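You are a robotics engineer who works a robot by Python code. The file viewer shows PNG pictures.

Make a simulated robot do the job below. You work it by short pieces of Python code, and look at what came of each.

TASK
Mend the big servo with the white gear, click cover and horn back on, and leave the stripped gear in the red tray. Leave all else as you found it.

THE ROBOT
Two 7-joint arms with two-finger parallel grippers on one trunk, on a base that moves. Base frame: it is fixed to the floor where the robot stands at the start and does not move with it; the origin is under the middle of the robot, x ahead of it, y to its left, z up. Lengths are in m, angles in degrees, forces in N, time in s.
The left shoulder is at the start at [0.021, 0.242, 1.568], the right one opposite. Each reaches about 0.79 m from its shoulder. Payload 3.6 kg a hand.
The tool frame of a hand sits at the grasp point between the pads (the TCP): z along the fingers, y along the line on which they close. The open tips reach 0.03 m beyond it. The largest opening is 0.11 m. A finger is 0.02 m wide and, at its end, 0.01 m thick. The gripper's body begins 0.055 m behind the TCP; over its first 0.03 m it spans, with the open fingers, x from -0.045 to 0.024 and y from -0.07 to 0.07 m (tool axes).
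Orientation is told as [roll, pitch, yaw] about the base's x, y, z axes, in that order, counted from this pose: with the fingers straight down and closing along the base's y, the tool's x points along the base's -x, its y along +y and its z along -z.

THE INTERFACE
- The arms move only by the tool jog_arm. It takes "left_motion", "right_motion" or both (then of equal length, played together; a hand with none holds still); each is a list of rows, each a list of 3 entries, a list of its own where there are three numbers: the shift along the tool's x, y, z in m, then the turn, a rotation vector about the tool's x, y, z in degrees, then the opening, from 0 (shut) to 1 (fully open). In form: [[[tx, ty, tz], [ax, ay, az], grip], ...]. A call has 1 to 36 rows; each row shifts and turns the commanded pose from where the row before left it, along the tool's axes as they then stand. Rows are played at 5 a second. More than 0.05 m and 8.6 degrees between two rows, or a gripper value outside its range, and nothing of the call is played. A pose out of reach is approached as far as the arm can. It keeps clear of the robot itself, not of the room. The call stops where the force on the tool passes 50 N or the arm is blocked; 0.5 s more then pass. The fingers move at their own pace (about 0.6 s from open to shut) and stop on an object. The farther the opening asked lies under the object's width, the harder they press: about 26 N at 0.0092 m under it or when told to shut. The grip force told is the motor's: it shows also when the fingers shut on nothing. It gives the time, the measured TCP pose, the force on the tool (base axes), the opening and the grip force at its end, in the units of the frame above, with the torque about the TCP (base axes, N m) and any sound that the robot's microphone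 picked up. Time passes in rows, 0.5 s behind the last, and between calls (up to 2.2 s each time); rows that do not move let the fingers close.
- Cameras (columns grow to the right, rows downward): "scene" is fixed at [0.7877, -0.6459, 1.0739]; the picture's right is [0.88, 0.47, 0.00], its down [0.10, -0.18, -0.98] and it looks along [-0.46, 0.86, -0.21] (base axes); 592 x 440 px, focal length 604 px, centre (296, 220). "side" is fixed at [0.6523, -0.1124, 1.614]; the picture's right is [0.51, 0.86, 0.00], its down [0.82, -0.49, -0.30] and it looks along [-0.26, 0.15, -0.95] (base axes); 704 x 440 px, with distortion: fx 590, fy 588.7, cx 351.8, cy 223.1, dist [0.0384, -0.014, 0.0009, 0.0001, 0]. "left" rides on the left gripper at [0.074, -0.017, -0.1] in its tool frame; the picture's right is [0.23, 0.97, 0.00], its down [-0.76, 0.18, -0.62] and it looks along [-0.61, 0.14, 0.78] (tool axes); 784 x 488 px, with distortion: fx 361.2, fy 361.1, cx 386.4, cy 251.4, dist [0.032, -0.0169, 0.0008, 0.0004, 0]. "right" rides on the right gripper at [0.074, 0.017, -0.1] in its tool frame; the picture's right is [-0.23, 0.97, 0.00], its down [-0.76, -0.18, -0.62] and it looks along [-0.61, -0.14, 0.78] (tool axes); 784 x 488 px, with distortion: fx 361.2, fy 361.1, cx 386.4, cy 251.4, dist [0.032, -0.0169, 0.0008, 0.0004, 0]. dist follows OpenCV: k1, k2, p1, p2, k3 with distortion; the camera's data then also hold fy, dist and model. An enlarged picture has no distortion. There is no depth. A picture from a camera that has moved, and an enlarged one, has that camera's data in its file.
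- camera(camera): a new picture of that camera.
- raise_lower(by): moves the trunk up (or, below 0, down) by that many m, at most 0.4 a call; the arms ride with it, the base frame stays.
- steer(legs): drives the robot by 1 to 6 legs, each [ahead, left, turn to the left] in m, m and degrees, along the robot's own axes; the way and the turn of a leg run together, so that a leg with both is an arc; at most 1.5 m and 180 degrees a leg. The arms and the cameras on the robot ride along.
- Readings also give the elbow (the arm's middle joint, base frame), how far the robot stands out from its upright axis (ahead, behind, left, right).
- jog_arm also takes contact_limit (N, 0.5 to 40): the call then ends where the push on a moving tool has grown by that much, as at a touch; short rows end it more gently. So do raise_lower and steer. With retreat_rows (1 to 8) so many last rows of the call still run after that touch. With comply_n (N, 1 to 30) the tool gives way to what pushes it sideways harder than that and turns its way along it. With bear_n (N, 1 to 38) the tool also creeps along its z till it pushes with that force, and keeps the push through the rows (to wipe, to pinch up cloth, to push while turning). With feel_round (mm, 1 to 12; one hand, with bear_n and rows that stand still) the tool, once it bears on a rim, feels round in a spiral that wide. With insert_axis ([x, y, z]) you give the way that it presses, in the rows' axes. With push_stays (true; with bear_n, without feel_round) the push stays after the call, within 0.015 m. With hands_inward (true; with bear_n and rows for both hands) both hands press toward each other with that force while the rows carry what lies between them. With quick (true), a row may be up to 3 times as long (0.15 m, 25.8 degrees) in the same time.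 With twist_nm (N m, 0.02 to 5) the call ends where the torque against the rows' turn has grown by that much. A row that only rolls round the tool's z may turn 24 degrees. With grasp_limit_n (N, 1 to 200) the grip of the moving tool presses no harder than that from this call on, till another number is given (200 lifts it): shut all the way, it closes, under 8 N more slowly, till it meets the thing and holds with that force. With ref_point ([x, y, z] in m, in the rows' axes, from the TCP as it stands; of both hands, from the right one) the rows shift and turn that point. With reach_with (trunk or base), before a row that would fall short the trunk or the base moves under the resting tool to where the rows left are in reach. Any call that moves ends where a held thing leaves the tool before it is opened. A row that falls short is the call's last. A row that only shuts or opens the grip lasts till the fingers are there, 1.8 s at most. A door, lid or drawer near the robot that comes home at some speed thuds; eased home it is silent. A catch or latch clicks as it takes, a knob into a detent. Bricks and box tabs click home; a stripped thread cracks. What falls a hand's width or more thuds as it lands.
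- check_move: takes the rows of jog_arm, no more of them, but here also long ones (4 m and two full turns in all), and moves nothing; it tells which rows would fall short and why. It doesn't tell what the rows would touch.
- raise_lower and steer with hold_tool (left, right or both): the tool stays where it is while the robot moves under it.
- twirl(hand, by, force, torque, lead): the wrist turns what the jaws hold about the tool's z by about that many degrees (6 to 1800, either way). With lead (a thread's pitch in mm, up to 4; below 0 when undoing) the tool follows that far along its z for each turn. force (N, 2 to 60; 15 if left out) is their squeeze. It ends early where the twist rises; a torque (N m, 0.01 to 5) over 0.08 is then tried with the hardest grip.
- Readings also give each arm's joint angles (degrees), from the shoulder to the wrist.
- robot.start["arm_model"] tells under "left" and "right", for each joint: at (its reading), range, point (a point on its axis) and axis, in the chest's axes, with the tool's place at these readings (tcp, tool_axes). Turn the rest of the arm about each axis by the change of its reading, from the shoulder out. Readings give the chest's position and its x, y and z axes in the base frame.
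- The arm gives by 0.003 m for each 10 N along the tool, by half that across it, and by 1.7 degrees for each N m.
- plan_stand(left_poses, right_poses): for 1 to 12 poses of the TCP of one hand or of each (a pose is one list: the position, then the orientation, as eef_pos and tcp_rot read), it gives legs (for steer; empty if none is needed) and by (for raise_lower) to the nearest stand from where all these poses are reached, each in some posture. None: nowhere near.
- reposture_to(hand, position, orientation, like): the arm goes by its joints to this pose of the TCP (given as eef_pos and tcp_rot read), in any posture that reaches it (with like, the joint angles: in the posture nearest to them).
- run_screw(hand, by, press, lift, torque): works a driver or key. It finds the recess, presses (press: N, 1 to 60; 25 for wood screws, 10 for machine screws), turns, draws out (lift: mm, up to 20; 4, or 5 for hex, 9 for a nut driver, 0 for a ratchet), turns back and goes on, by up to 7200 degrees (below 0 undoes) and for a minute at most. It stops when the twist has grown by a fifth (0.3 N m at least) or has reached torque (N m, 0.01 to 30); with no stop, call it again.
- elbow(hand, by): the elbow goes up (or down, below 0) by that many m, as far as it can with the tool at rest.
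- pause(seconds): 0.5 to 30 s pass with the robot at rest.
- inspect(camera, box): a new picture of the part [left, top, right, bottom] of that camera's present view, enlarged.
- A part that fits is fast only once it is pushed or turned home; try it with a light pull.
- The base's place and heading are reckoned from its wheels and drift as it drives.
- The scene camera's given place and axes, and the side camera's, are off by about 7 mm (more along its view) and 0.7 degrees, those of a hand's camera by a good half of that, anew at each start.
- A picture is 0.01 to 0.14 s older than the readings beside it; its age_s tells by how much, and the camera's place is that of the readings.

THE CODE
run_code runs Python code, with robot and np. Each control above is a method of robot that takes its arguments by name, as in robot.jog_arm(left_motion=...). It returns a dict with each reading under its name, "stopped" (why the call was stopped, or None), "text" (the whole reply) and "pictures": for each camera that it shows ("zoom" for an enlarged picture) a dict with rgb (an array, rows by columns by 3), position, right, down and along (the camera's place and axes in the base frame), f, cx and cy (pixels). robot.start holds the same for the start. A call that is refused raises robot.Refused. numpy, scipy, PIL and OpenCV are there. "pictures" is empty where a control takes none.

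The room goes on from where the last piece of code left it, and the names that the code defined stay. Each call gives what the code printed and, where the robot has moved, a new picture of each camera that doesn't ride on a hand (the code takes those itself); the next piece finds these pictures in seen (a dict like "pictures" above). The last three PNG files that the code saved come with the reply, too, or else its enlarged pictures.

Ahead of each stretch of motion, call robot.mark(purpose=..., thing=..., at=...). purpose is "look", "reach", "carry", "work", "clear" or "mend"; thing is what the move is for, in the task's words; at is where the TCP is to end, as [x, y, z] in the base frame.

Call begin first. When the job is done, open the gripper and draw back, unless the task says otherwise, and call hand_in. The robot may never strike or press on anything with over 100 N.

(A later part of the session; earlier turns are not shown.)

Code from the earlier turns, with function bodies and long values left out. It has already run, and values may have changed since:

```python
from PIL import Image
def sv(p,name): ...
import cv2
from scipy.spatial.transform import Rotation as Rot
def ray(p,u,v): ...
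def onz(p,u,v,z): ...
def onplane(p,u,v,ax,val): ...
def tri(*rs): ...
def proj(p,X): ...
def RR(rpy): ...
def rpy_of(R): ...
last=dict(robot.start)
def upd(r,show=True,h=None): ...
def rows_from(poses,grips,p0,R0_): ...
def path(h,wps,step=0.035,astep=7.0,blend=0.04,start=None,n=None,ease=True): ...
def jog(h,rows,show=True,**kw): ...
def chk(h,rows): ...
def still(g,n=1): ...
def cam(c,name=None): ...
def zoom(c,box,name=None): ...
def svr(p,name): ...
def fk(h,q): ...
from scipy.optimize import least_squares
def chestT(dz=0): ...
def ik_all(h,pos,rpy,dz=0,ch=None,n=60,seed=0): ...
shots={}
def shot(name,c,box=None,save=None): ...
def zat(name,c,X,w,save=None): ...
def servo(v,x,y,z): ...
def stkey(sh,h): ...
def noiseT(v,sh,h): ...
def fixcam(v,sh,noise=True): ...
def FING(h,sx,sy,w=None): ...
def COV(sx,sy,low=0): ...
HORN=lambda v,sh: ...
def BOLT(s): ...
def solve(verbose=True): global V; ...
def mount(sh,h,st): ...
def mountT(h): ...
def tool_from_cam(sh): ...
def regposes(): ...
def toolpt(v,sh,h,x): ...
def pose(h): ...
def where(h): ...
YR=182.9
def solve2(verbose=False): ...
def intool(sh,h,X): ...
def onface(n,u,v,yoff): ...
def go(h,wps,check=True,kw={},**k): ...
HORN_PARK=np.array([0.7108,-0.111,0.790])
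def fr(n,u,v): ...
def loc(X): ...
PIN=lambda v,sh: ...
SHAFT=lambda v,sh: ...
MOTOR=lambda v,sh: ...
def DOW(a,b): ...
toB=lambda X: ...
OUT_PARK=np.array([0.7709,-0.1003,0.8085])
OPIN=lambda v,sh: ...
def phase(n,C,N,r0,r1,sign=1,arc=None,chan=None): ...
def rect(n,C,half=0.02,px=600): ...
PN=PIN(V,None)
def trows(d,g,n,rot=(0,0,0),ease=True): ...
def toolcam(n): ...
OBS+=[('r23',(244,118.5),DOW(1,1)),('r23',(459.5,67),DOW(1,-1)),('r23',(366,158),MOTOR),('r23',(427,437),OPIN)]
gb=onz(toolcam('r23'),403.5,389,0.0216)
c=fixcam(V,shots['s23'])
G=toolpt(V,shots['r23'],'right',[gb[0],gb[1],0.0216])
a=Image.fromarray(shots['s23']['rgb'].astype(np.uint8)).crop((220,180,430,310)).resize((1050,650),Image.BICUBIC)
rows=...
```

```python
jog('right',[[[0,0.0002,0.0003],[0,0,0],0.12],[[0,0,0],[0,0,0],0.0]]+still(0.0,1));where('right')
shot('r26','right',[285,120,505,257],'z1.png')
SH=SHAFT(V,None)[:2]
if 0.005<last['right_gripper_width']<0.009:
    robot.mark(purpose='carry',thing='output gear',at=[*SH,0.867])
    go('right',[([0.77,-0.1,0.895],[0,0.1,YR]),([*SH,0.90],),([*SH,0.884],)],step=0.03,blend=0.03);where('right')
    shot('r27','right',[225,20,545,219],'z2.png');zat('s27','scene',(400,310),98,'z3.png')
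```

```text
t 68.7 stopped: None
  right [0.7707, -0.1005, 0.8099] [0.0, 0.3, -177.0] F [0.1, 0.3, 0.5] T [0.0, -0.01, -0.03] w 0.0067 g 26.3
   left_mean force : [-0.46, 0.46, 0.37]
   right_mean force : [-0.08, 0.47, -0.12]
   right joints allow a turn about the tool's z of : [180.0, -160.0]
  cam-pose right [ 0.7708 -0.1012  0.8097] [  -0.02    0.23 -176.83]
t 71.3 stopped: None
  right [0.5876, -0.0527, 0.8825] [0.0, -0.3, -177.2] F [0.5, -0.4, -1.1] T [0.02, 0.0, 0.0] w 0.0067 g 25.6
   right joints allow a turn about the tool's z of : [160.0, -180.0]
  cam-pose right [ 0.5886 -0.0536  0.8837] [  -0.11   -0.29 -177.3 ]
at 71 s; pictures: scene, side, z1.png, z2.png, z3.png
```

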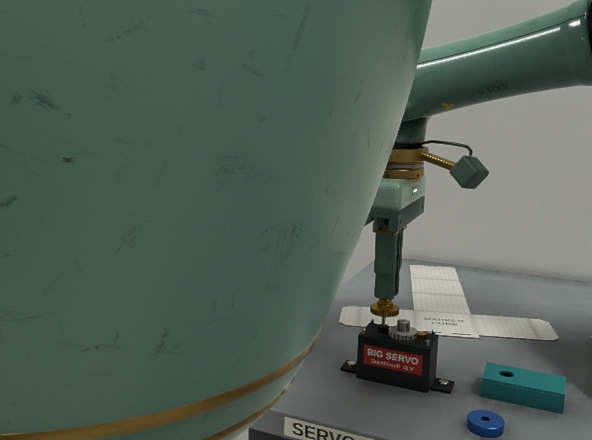

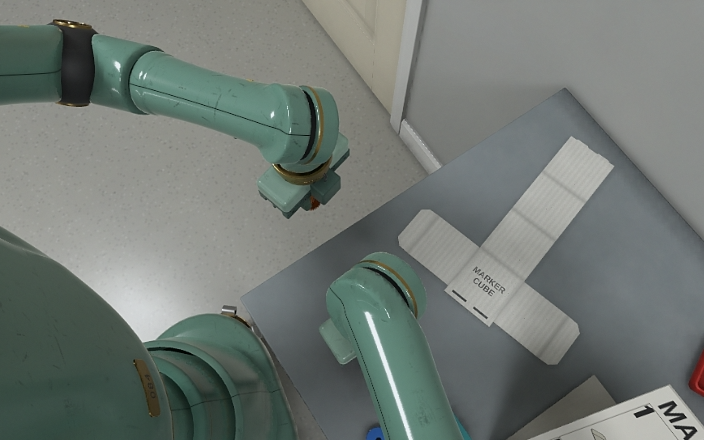

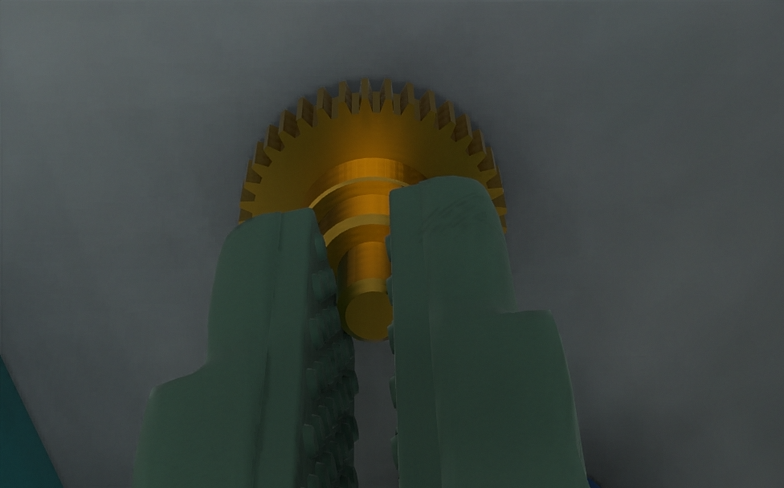

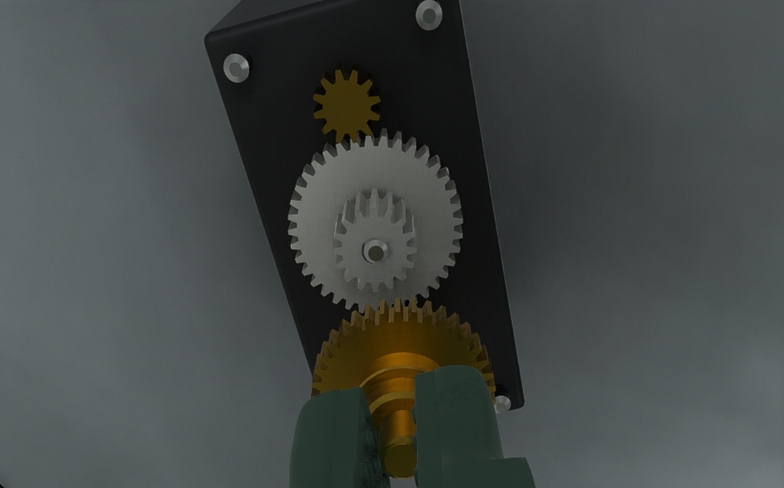

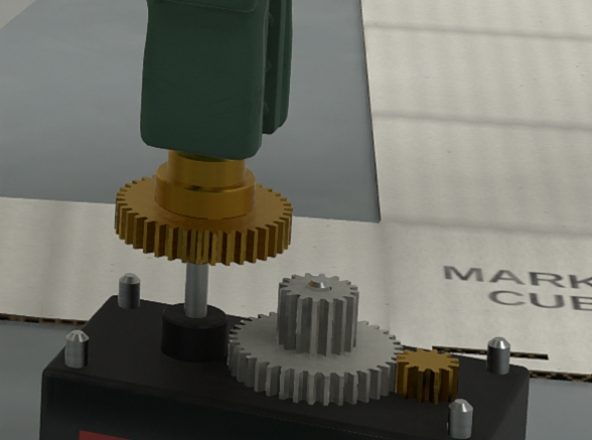

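```python
st=onz(toolcam('r26'),371.5,315.5,0.023);print('shaft in tool',st)
def TPT(h,x): return lambda v,sh: toolpt(v,sh,h,x)
OBS+=[('s23',(324.5,236.5),TPT('right',[0.0001,0,0.0345])),('r27',(235.5,68.5),DOW(1,1)),('r27',(429.5,15.5),DOW(1,-1)),('r27',(346.5,107),MOTOR),('r27',(376,253),PIN),('r27',(503,406),DOW(-1,-1)),('s27',(204.2,220),TPT('right',[st[0],st[1],0.0457]))]
solve2()
d=intool(shots['r27'],'right',OPIN(V,None));print('pin in tool',d,'tcp',toolpt(V,shots['r27'],'right',[0,0,0]))
e=d[:2]-st[:2];print(e)
if np.linalg.norm(e)<0.0025:
    robot.mark(purpose='work',thing='output gear',at=[*SH,0.867])
    rows=[[[float(e[0]),float(e[1]),0.0015],[0,0,0],0.0]]+[[[0,0,0.002],[0,0,0],0.0]]*10
    jog('right',rows,contact_limit=5);where('right')
    shot('r28','right',[285,120,505,257],'z2.png');zat('s28','scene',(400,322),98,'z3.png')
```

```text
shaft in tool [-0.0006 -0.0001  0.023 ]
rms px 0.6883110958991581 []
pin in tool [-0.0011  0.0007  0.0529] tcp [ 0.5886 -0.0535  0.8832]
[-0.0005  0.0008]
t 73.8 stopped: stopped in row 10 (right hand): the force on the tool changed by as much as was asked; the commanded pose now lies on the row's line, as far along as the tool got
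  right [0.5872, -0.0533, 0.8692] [0.0, -0.3, -177.3] F [0.8, -1.3, -0.7] T [-0.03, -0.02, -0.02] w 0.0067 g 26.0
   right joints allow a turn about the tool's z of : [160.0, -180.0]
   stopped in row 10 (right hand) : the force on the tool changed by as much as was asked; the commanded pose now lies on the row's line, as far along as the tool got
  cam-pose right [ 0.5883 -0.0543  0.8682] [   0.01   -0.14 -177.24]
at 74 s; pictures: scene, side, z2.png, z3.png
```

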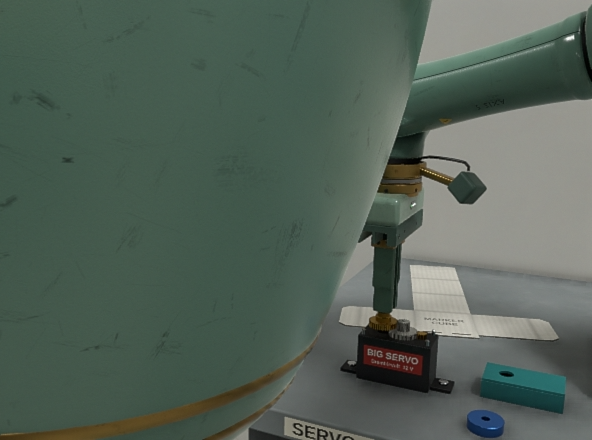

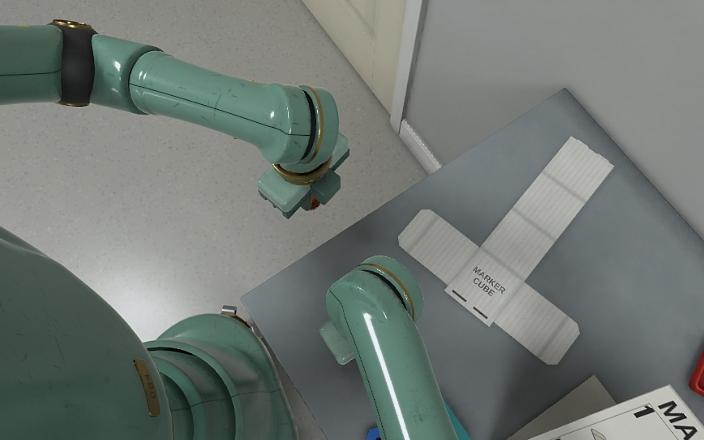

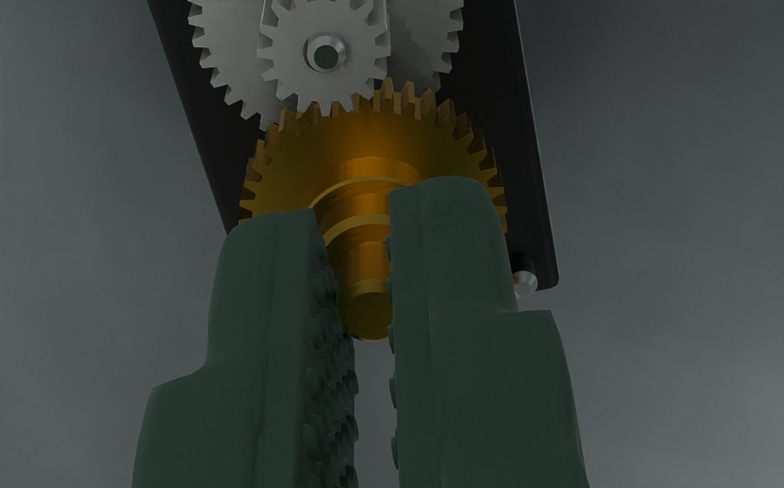

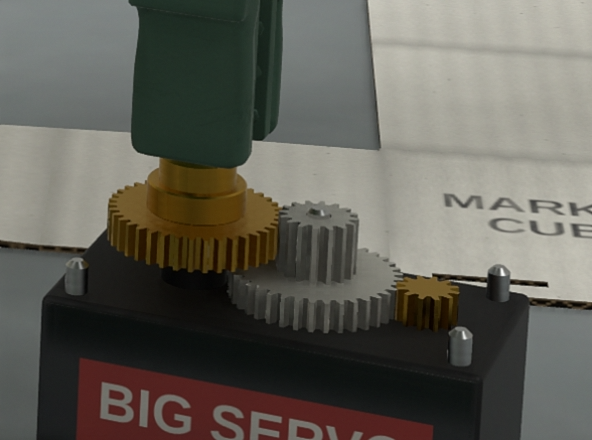

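```python
COVER_PARK=np.array([0.734,-0.0277,0.7940])
robot.mark(purpose='clear',thing='output gear',at=[*SH,0.892])
jog('right',still(0.3,1),show=False)
robot.mark(purpose='reach',thing='cover',at=list(COVER_PARK))
go('right',[([*SH,0.893],[0,0,YR],0.4),([COVER_PARK[0],COVER_PARK[1],0.885],[0,0,182.75],0.58),(COVER_PARK+[0,0,0.0005],None,0.58)],step=0.03,blend=0.02);where('right')
shot('r29','right',[185,59,605,321],'z1.png');zat('s29','scene',(400,322),98);zat('t29','side',(374,345),118,'z3.png')
Image.fromarray(np.hstack([shots['s10']['rgb'],shots['s29']['rgb']]).astype(np.uint8)).save('z2.png')
```

```text
t 77.5 stopped: None
  right [0.7348, -0.0257, 0.7964] [0.1, 0.3, -176.7] F [-0.5, 0.4, -0.1] T [0.0, -0.02, -0.03] w 0.0645 g 0.1
   right joints allow a turn about the tool's z of : [190.0, -150.0]
  cam-pose right [ 0.7337 -0.027   0.7968] [  -0.05    0.13 -176.74]
at 77 s; pictures: scene, side, z1.png, z3.png, z2.png
```

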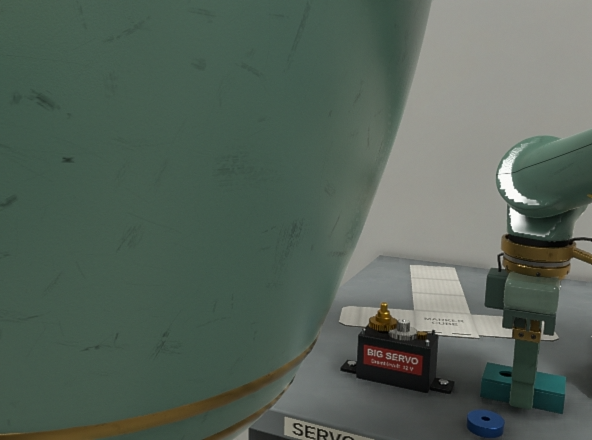

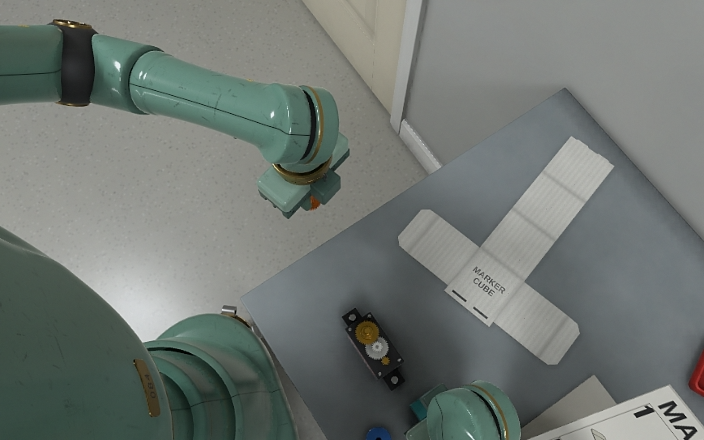

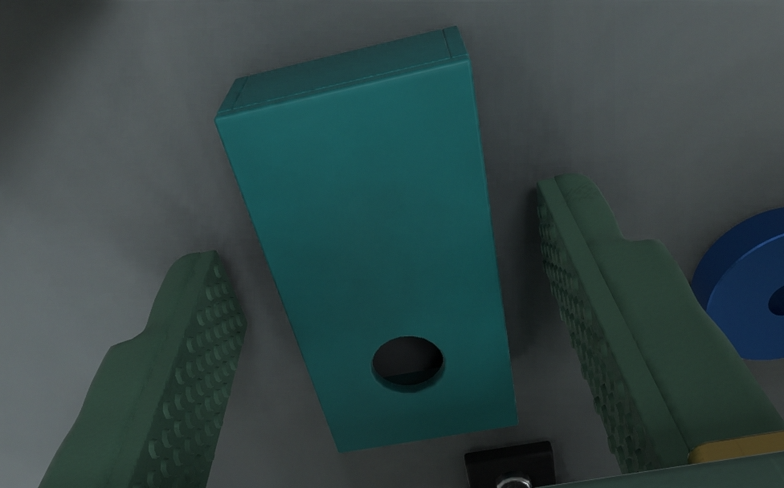

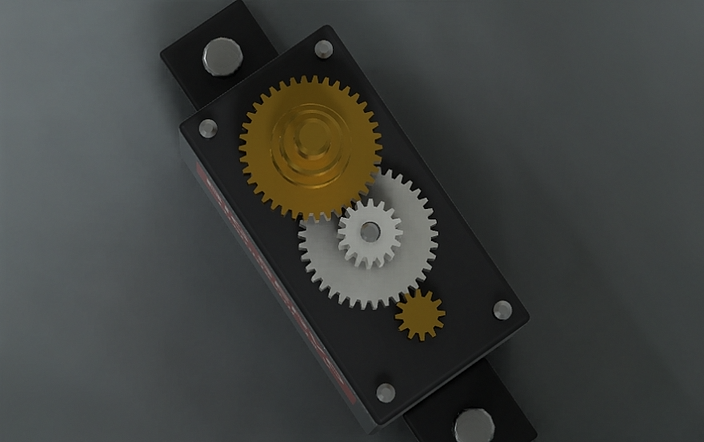

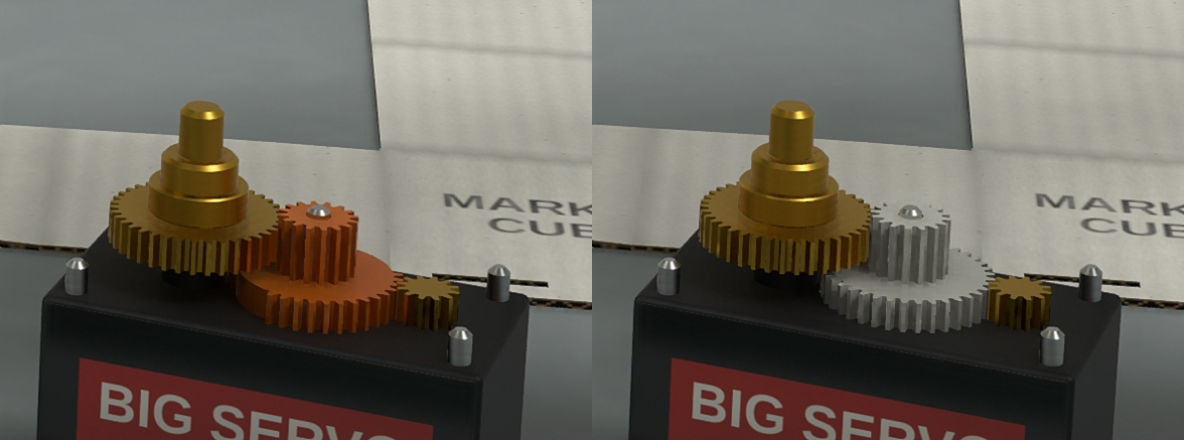

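```python
def coverfit(n,uv,tilt=False):
    c=toolcam(n);L,W,H=V['L']/2,V['W']/2,V['ch']
    M=np.array([[L,-W,0],[L,W,0],[-L,-W,0],[-L,W,0],[L,-W,H],[L,W,H]])[:len(uv)]
    def f(x): return np.r_[(proj(c,Rot.from_rotvec(x[3:],degrees=True).apply(M)+x[:3])-np.array(uv)).ravel(),x[3:5]*(0.01 if tilt else 5)]
    r=least_squares(f,[0,0,.013,0,0,0],x_scale=[.001]*3+[1]*3);return r.x,np.abs(r.fun).max()
ref,e0=coverfit('r8',[(200,130),(460,64),(333,463),(515,433),(222,87),(447,31)]);print(ref,e0)
now,e1=coverfit('r29',[(215.5,121),(470,57),(339,453),(518,425),(237,79),(457,26)]);print(now,e1)
d=now-ref
jog('right',[[[float(d[0]),float(now[1]),float(min(d[2],0.0025))],[0,0,float(d[5])],0.42],[[0,0,0],[0,0,0],0.0]]+still(0.0,1));where('right')
shot('r30','right',[185,59,605,321],'z1.png')
CC=servo(V,0,0,0)[:2]
if 0.039<last['right_gripper_width']<0.043:
    robot.mark(purpose='carry',thing='cover',at=[*CC,0.8465])
    go('right',[([0.733,-0.028,0.897],[0,0,YR]),([*CC,0.90],),([*CC,0.884],)],step=0.03,blend=0.025);where('right')
    shot('r31','right',[185,39,605,301],'z2.png');zat('s31','scene',(400,315),110,'z3.png')
```

```text
[-0.0002  0.0002  0.0118  0.1591  0.0328 -0.1115] 1.232762509937686
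[-0.0004  0.0019  0.0149  0.0208 -0.1205  0.393 ] 1.9357727965235654
t 78.3 stopped: None
  right [0.7341, -0.028, 0.7954] [0.0, 0.1, -177.3] F [-0.2, 0.0, 1.4] T [-0.02, 0.06, 0.01] w 0.0413 g 26.0
   left_mean force : [0.06, -0.35, -0.18]
   right_mean force : [0.46, 0.29, 1.88]
   right joints allow a turn about the tool's z of : [190.0, -150.0]
  cam-pose right [ 0.7352 -0.0284  0.7958] [  -0.05    0.09 -177.27]
t 80.7 stopped: None
  right [0.6034, -0.0529, 0.8818] [0.0, 0.1, -177.3] F [-0.1, -0.6, -0.5] T [0.02, -0.06, -0.03] w 0.0413 g 25.8
   right joints allow a turn about the tool's z of : [160.0, -180.0]
  cam-pose right [ 0.604  -0.0524  0.8821] [  -0.01    0.   -177.28]
at 81 s; pictures: scene, side, z1.png, z2.png, z3.png
```

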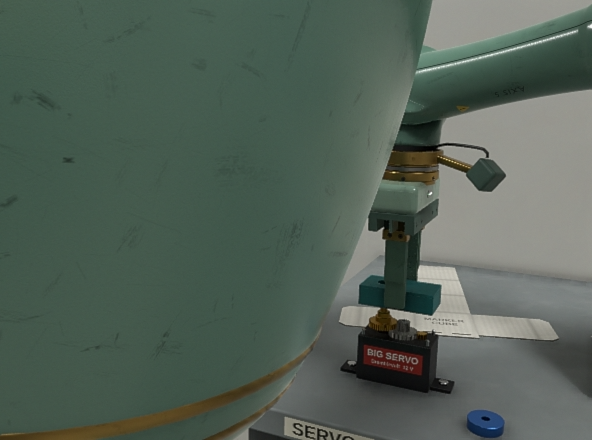

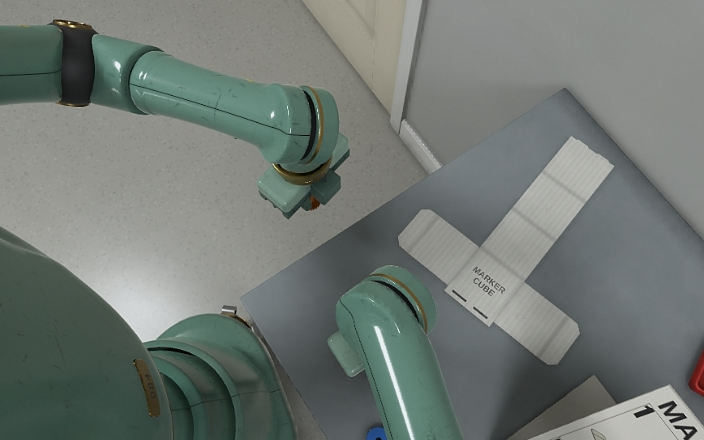

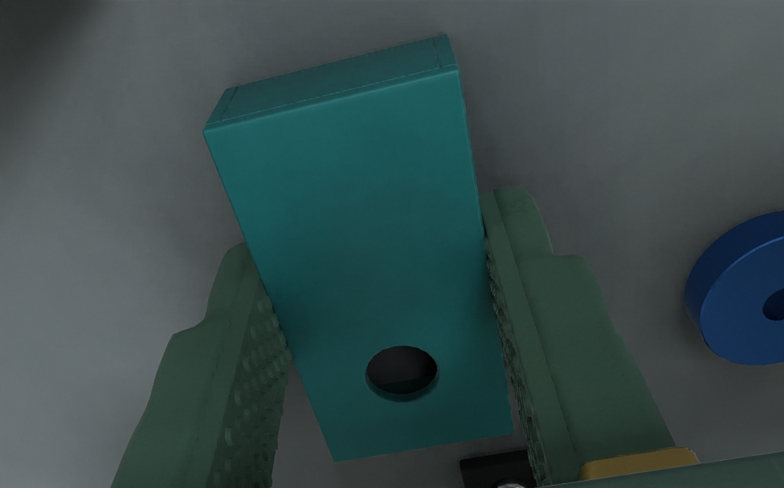

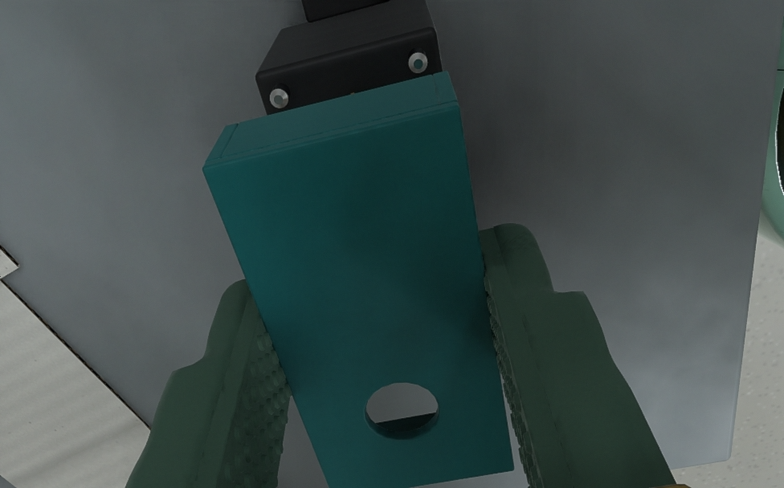

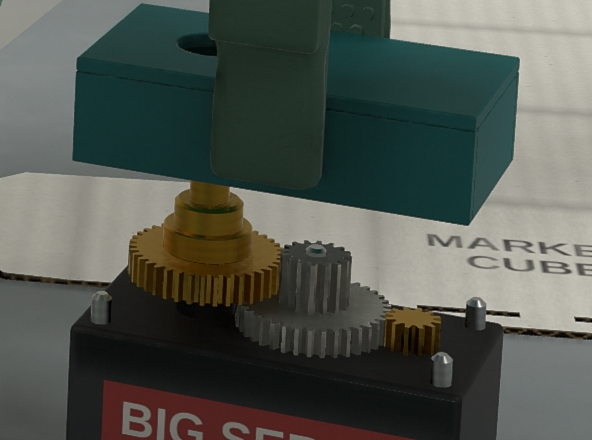

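```python
cv_,e1=coverfit('r30',[(203,131.5),(459,68),(334,462),(514,433),(226,89),(446,35)]);print(cv_,e1)
def CPT(sx,sy,low): # servo-frame signs; tool y is opposite
    return TPT('right',Rot.from_rotvec(cv_[3:],degrees=True).apply([sx*V['L']/2,-sy*V['W']/2,low*V['ch']])+cv_[:3])
OBS+=[('r31',(278.5,99.5),DOW(1,1)),('r31',(418.5,64),DOW(1,-1)),('s31',(72.5,160),CPT(-1,-1,1)),('s31',(470,226),CPT(1,-1,1)),('s31',(514,159),CPT(1,1,1)),('s31',(520,57),CPT(1,1,0)),('s31',(77,58),CPT(-1,-1,0)),('s31',(141,3),CPT(-1,1,0))]
solve2()
dcov=intool(shots['r31'],'right',servo(V,0,0,0))-cv_[:3];print('shift',dcov)
for a,b in [(1,1),(1,-1),(-1,1),(-1,-1)]: print(CPT(a,b,1)(V,shots['r31'])-COV(a,b,1)(V,None))
```

```text
[-0.0011  0.0001  0.0131  0.0609 -0.118  -0.0583] 1.167361009369813
rms px 0.6805590551667521 []
shift [0.0007 0.0006 0.0345]
[-0.0008  0.0005  0.0345]
[-0.0009  0.0005  0.0344]
[-0.0008  0.0006  0.0346]
[-0.0009  0.0006  0.0345]
at 81 s; pictures: none, as the robot has not moved
```

```python
robot.mark(purpose='work',thing='cover',at=[*CC,0.847])
rows=[[[0.0007,0.0006,0.003],[0,0,0],0.0]]+[[[0,0,0.005],[0,0,0],0.0]]*4+[[[0,0,0.003],[0,0,0],0.0]]*1+[[[0,0,0.002],[0,0,0],0.0]]*6
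jog('right',rows,contact_limit=7);where('right')
shot('r32','right',[185,59,605,321],'z2.png');zat('s32','scene',(400,325),110,'z3.png')
```

```text
t 83.8 stopped: stopped in row 12 (right hand): the force on the tool changed by as much as was asked; the commanded pose now lies on the row's line, as far along as the tool got
  right [0.6043, -0.0531, 0.8469] [0.0, 0.2, -177.1] F [1.3, -0.9, -1.2] T [0.02, 0.01, 0.01] w 0.0413 g 25.8
   right joints allow a turn about the tool's z of : [160.0, -170.0]
   heard : snap
   stopped in row 12 (right hand) : the force on the tool changed by as much as was asked; the commanded pose now lies on the row's line, as far along as the tool got
  cam-pose right [ 0.6053 -0.053   0.8482] [  -0.06    0.12 -177.16]
at 84 s; pictures: scene, side, z2.png, z3.png
```

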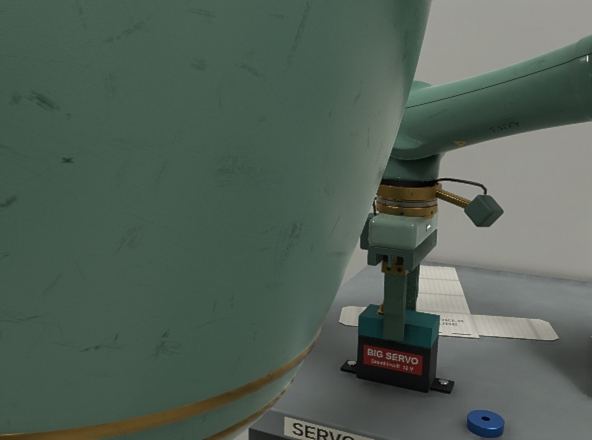

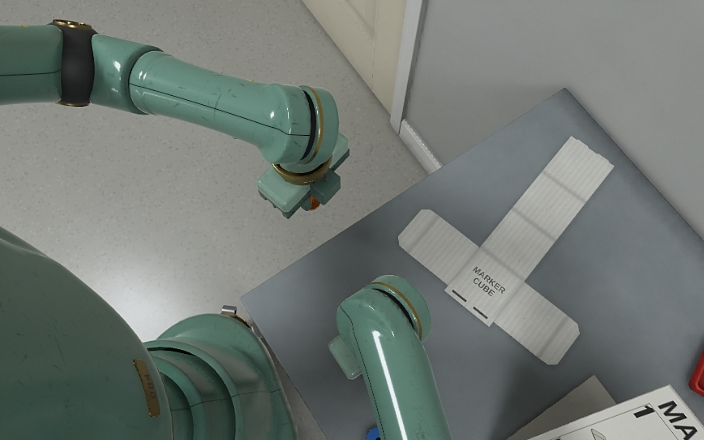

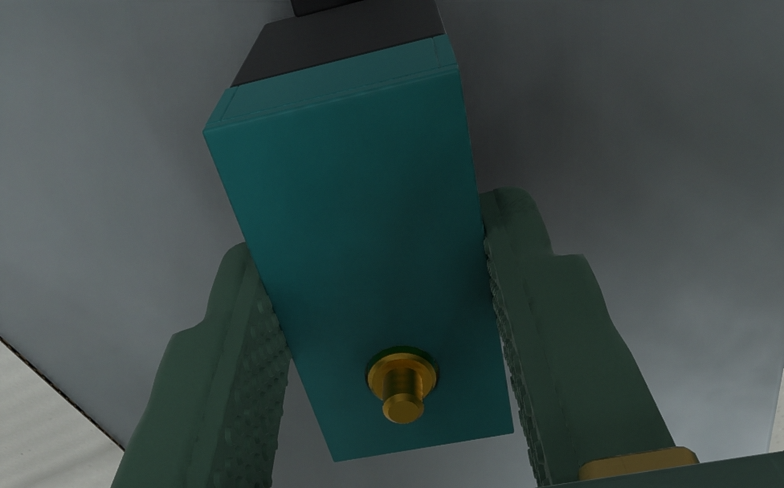

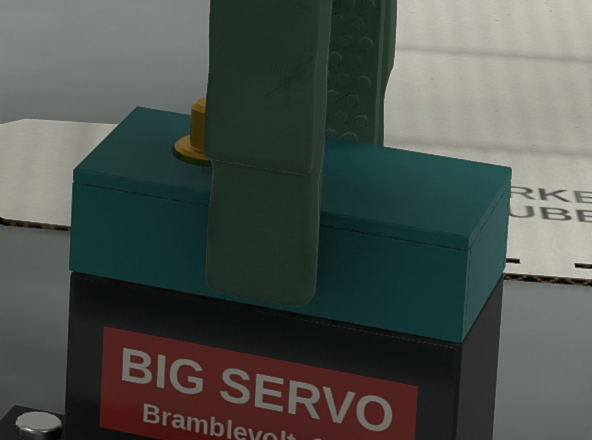

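```python
jog('right',[[[0,0,-0.0009],[0,0,0],0.0]]+still(0.0,3))
zat('s33','scene',(400,325),110,'z3.png')
def shift(a,b,box):
    l,t,r_,b_=box;A=shots[a]['rgb'][t:b_,l:r_].astype(np.float32).mean(2);B=shots[b]['rgb'][t:b_,l:r_].astype(np.float32).mean(2)
    cc,M=cv2.findTransformECC(A,B,np.eye(2,3,dtype=np.float32),cv2.MOTION_TRANSLATION,(3,100,1e-6),None,3);return round(cc,3),M[:,2].round(2)
print(shift('s7','s33',(430,140,530,260)),shift('s7','s33',(55,95,160,200)))
```

```text
t 84.7 stopped: None
  right [0.6043, -0.0531, 0.8469] [0.0, 0.3, -177.1] F [1.9, -0.4, -4.2] T [0.04, -0.05, 0.02] w 0.0413 g 26.2
   left_mean force : [0.3, 0.23, -0.05]
   right_mean force : [1.94, -0.44, -4.09]
   right joints allow a turn about the tool's z of : [160.0, -170.0]
(0.999, array([ 0.01, -0.  ], dtype=float32)) (0.995, array([0.04, 0.02], dtype=float32))
at 85 s; pictures: scene, side, z3.png
```

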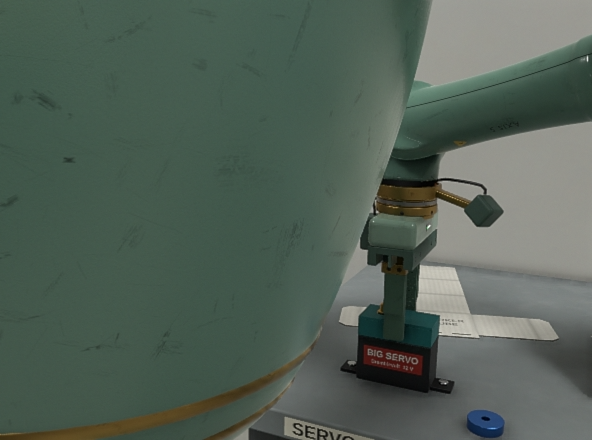

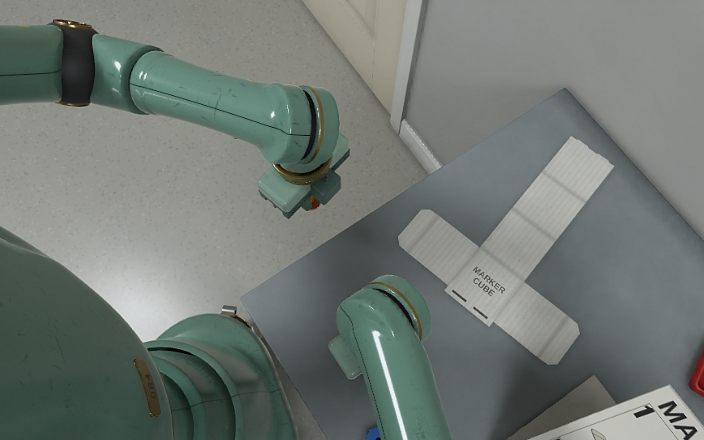

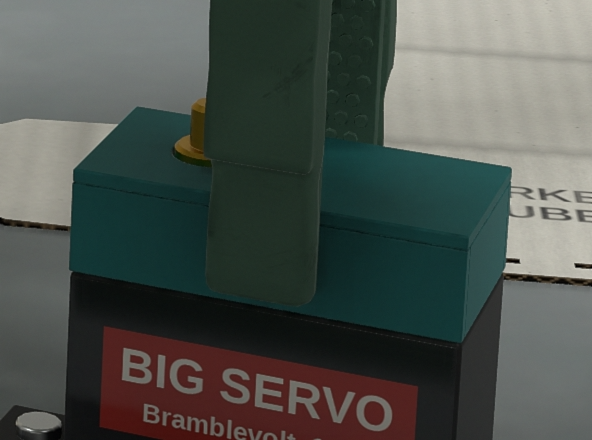

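```python
robot.mark(purpose='clear',thing='cover',at=[*CC,0.885])
jog('right',still(0.56,1),show=False)
robot.mark(purpose='reach',thing='horn',at=list(HORN_PARK))
go('right',[([*CC,0.888],[0,0,YR],0.56),([HORN_PARK[0],HORN_PARK[1],0.885],None,0.52),(HORN_PARK+[0,0,0.0035],None,0.52)],step=0.028,blend=0.02);where('right')
zat('r34','right',(395,225),220,'z1.png');sv(shots['r6_horn'],'z2.png')
```

```text
t 88.7 stopped: None
  right [0.7136, -0.1114, 0.7974] [-0.1, 0.2, -177.1] F [0.4, 0.6, 0.6] T [0.01, -0.04, 0.02] w 0.0581 g 0.1
   right joints allow a turn about the tool's z of : [180.0, -180.0]
  cam-pose right [ 0.7136 -0.1112  0.7965] [  -0.01   -0.01 -177.13]
at 89 s; pictures: scene, side, z1.png, z2.png
```

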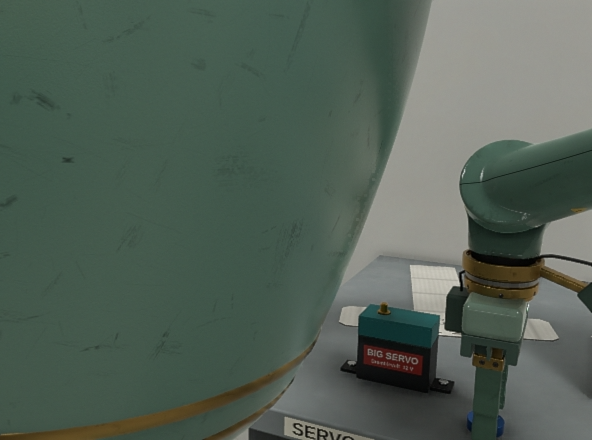

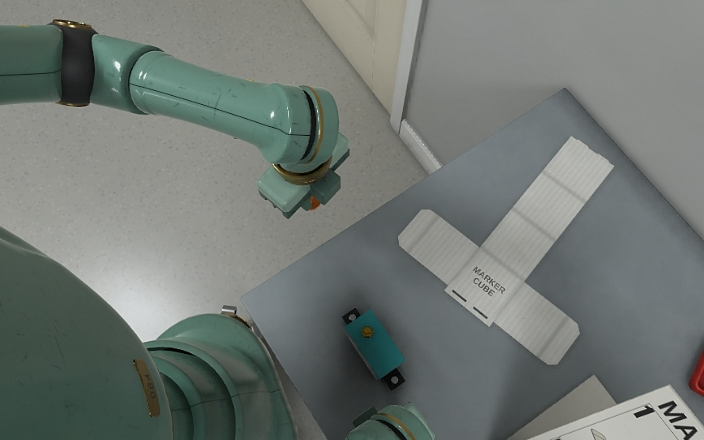

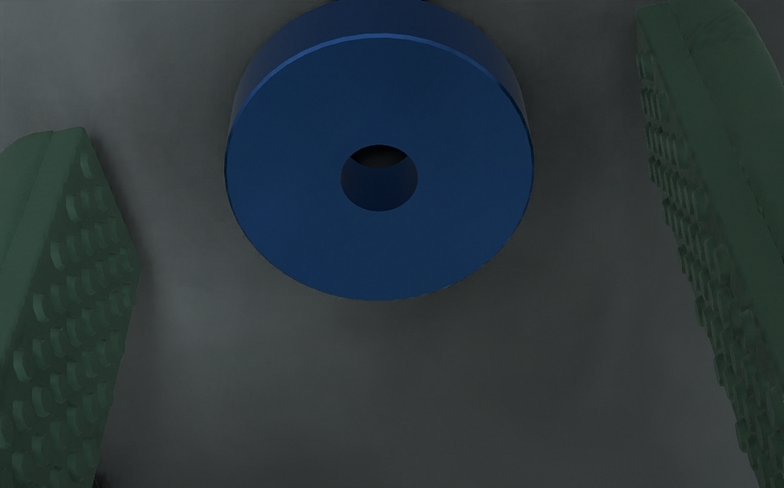

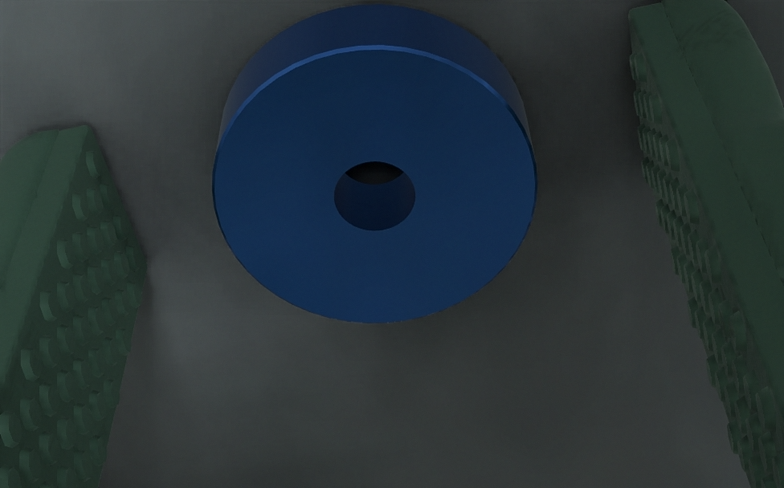

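```python
def hornfit(n,hole,l,r_):
    c=toolcam(n);zs=np.linspace(0.015,0.035,201)
    w=[np.linalg.norm(onz(c,*l,z)-onz(c,*r_,z)) for z in zs];return zs,np.array(w)
zs,w=hornfit('r5_horn',0,(210,190),(535,188));HD=np.interp(0.0200,zs,w);print('dia',HD,'ref',onz(toolcam('r5_horn'),372,199,0.020))
zs,w=hornfit('r34',0,(224.5,169),(534,167));z=np.interp(HD,w,zs);d=onz(toolcam('r34'),379.5,178,z);print(d)
dz=float(min(d[2],0.0272)-0.0212)
jog('right',[[[float(d[0]),float(d[1]),dz*0.6],[0,0,0],0.46],[[0,0,dz*0.4],[0,0,0],0.38],[[0,0,0],[0,0,0],0.0]]+still(0.0,1));where('right')
zat('r35','right',(395,225),220,'z1.png')
if 0.031<last['right_gripper_width']<0.034:
    robot.mark(purpose='carry',thing='horn',at=[*SH,0.866])
    go('right',[([0.711,-0.111,0.895],[0,0,YR]),([*SH,0.897],),([*SH,0.882],)],step=0.03,blend=0.025);where('right')
    shot('r36','right',[175,0,655,299],'z2.png');zat('s36','scene',(392,300),110,'z3.png');zat('r36b','right',(395,225),220)
```

```text
dia 0.0339096583673628 ref [-0.0007 -0.      0.02  ]
[-0.0027  0.0004  0.0272]
t 90.1 stopped: None
  right [0.7113, -0.11, 0.7908] [0.0, 0.2, -177.1] F [-0.1, 0.1, 0.0] T [-0.02, 0.03, 0.02] w 0.0326 g 25.9
   left_mean force : [0.14, 0.02, 0.02]
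   right_mean force : [0.4, 0.15, 0.22]
   right joints allow a turn about the tool's z of : [180.0, -180.0]
  cam-pose right [ 0.7112 -0.1116  0.7903] [  -0.09    0.07 -177.28]
t 92.6 stopped: None
  right [0.5846, -0.0544, 0.8802] [0.0, 0.2, -177.1] F [0.4, -0.3, 0.2] T [0.02, 0.04, -0.03] w 0.0326 g 25.9
   right joints allow a turn about the tool's z of : [160.0, -180.0]
  cam-pose right [ 0.5849 -0.0557  0.881 ] [   0.05   -0.05 -177.27]
at 93 s; pictures: scene, side, z1.png, z2.png, z3.png
```

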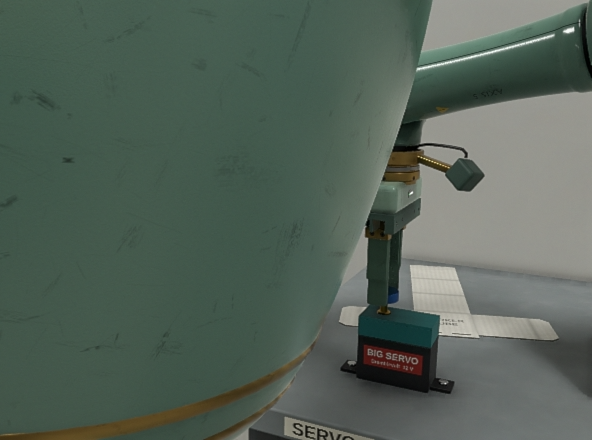

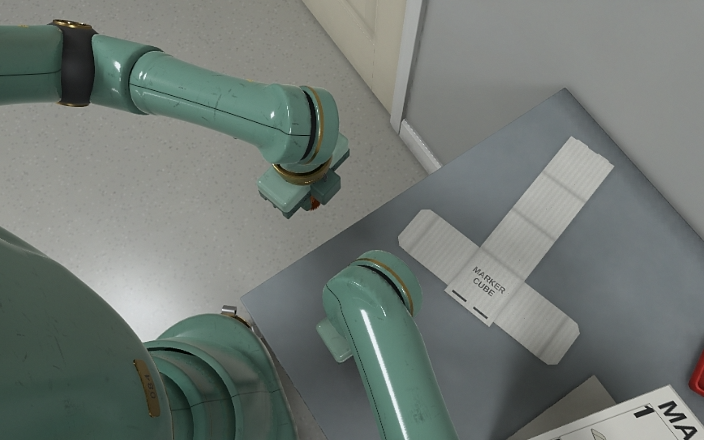

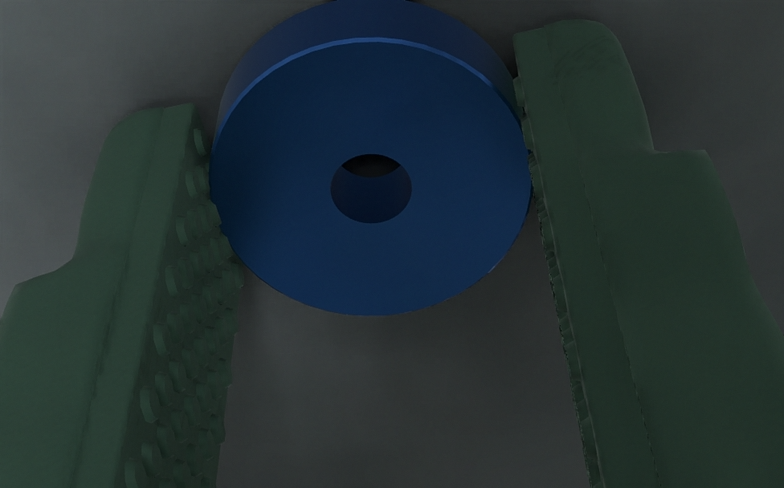

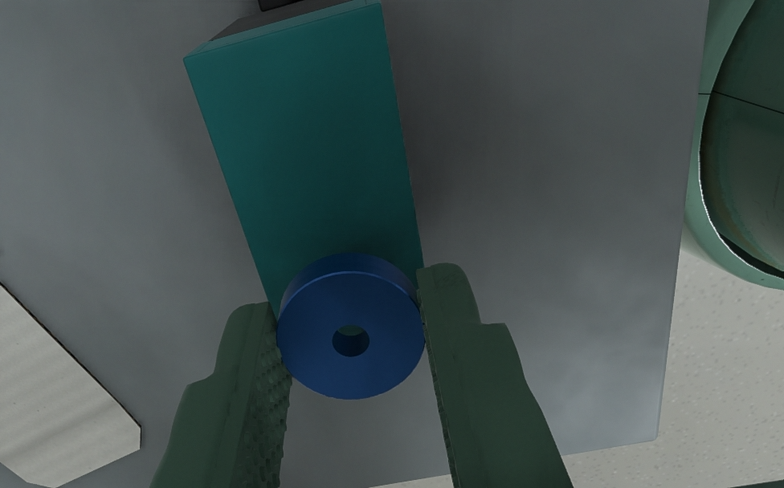

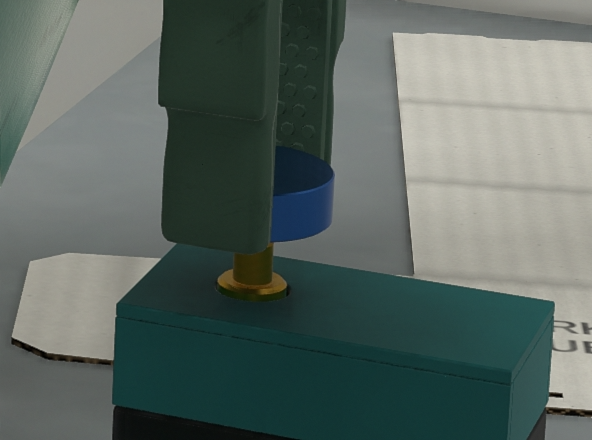

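```python
hb=onz(toolcam('r35'),371,188.5,0.0208);print('horn in tool',hb, shift('r35','r36b',(300,20,450,330)))
def silh(n,C,r):
    a=np.radians(np.arange(0,360,1));u=proj(fixcam(V,shots[n]),np.array(C)+np.c_[r*np.cos(a),r*np.sin(a),0*a]);return u[u[:,0].argmax()]
print('ref silhouette',silh('ZC',HORN(V,None),HD/2))
OBS+=[('r36',(183,58),COV(1,1)),('r36',(383,4),COV(1,-1)),('s36',(272,243),FING('right',1,1))]
solve2()
print('now silhouette',silh('s36',toolpt(V,shots['r36'],'right',hb),HD/2))
d=intool(shots['r36'],'right',SHAFT(V,None));print('shaft in tool',d,'tcp',toolpt(V,shots['r36'],'right',[0,0,0]),d[:2]-hb[:2])
print('shaft play',shift('s10','s29',(170,90,235,150)),shift('t10','t29',(265,100,355,195)))
```

```text
horn in tool [0.0001 0.     0.0208] (0.724, array([-0.14,  0.26], dtype=float32))
ref silhouette [307.1361  52.5813]
rms px 0.698713090073326 [('ZL2', (569, 238), array([-0.6,  3. ]))]
now silhouette [334.8912 174.0629]
shaft in tool [ 0.0018 -0.0008  0.0355] tcp [ 0.5853 -0.0551  0.8808] [ 0.0017 -0.0009]
shaft play (0.968, array([-1.92, -0.38], dtype=float32)) (0.882, array([-0.52, -1.79], dtype=float32))
at 93 s; pictures: none, as the robot has not moved
```

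```python
robot.mark(purpose='work',thing='horn',at=[*SH,0.8665])
rows=[[[0.0012,-0.0009,0.001],[0,0,0],0.0]]+[[[0,0,0.002],[0,0,0],0.0]]*9
jog('right',rows,contact_limit=8);where('right')
zat('r37','right',(395,225),220,'z2.png');zat('s37','scene',(392,305),110,'z3.png')
```

```text
t 95.2 stopped: stopped in row 10 (right hand): the force on the tool changed by as much as was asked; the commanded pose now lies on the row's line, as far along as the tool got
  right [0.586, -0.0525, 0.8672] [0.0, 0.2, -177.1] F [0.4, -0.4, 1.0] T [-0.02, 0.01, -0.01] w 0.0326 g 25.7
   right joints allow a turn about the tool's z of : [160.0, -180.0]
   heard : snap
   stopped in row 10 (right hand) : the force on the tool changed by as much as was asked; the commanded pose now lies on the row's line, as far along as the tool got
  cam-pose right [ 0.586  -0.0539  0.8667] [  -0.03    0.   -177.07]
at 95 s; pictures: scene, side, z2.png, z3.png
```

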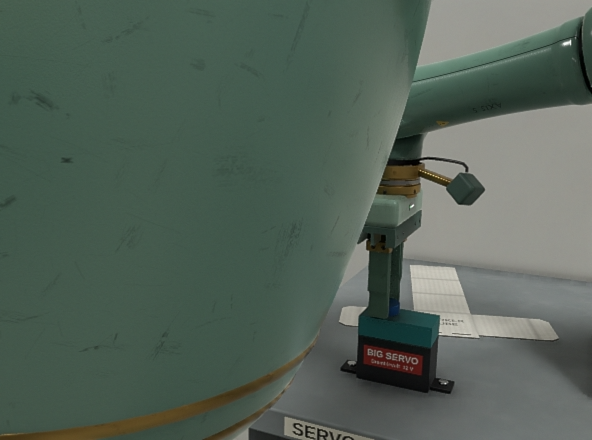

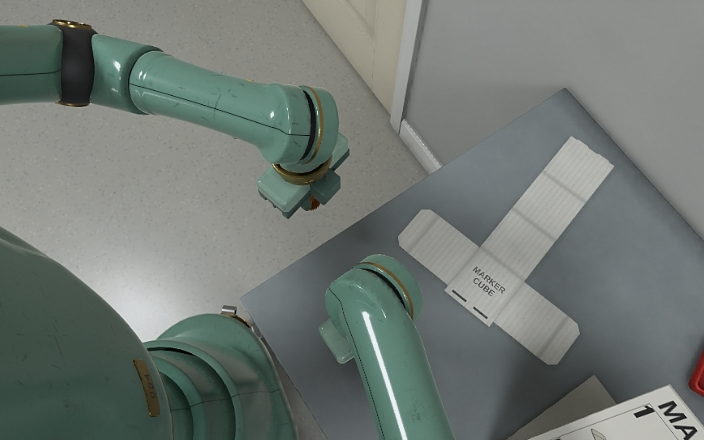

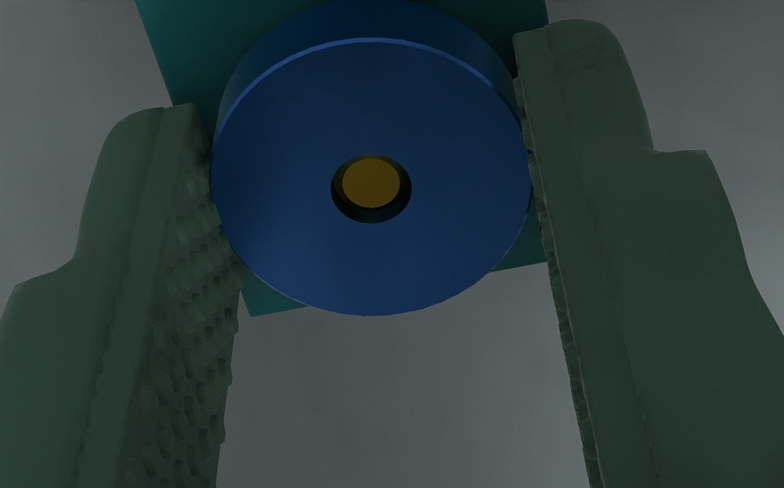

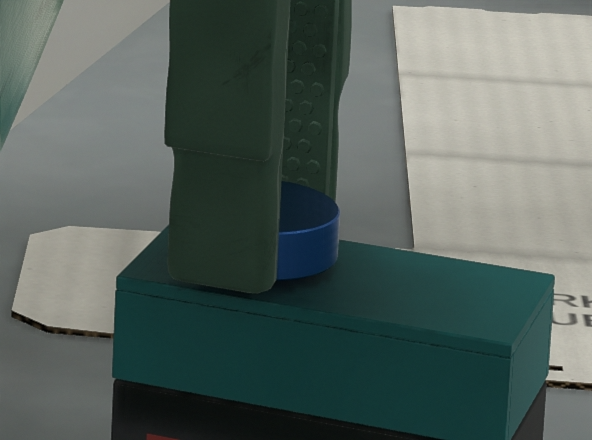

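```python
jog('right',[[[0,0,-0.0011],[0,0,0],0.0]]+still(0.0,3))
zat('s38','scene',(392,305),110,'z3.png');zat('r38','right',(395,225),220,'z2.png')
print(shift('s2','s38',(290,215,350,290)))
print(last['text'])
```

```text
t 96.1 stopped: None
  right [0.5857, -0.0526, 0.8672] [0.0, 0.3, -177.1] F [1.3, -0.4, -0.2] T [-0.02, -0.08, -0.06] w 0.0326 g 26.0
   left_mean force : [-0.05, 0.04, -0.12]
   right_mean force : [1.2, -0.37, -0.77]
   right joints allow a turn about the tool's z of : [160.0, -180.0]
(0.986, array([-1.93, -0.7 ], dtype=float32))
clock: 96.1
left_eef_pos: [0.3968, -0.0279, 0.8917]
left_tcp_rot: [0.1, 0.3, 17.6]
left_ft_force: [0.1, -0.1, -0.3]
left_mean force: [-0.05, 0.04, -0.12]
left_ft_torque: [0.01, 0.01, 0.04]
left_gripper_width: 0.0116
left_grasp_force: 25.9
left_joint angles: [28.2, 28.1, -42.4, 110.1, 88.7, -135.7, 35.3]
left_elbow: [0.1685, -0.1977, 1.0232]
right_eef_pos: [0.5857, -0.0526, 0.8672]
right_tcp_rot: [0.0, 0.3, -177.1]
right_ft_force: [1.3, -0.4, -0.2]
right_mean force: [1.2, -0.37, -0.77]
right_ft_torque: [-0.02, -0.08, -0.06]
right_gripper_width: 0.0326
right_grasp_force: 26.0
right_joint angles: [68.3, 14.4, -98.3, 92.2, 90.8, -92.4, 9.3]
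right_elbow: [0.8487, -0.1546, 1.134]
right joints allow a turn about the tool's z of: [160.0, -180.0]
trunk travel left (down, up): [-0.39, 0.373]
robot x, y, heading: [0.5151, -0.4323, 81.9]
stands out: [0.445, 0.305, 0.445, 0.352]
chest position: [0.5158, -0.4028, 1.2771]
chest axes: [[0.1426, 0.9866, -0.0797], [-0.9897, 0.1431, 0.0001], [0.0115, 0.0788, 0.9968]]
at 96 s; pictures: scene, side, z3.png, z2.png
```

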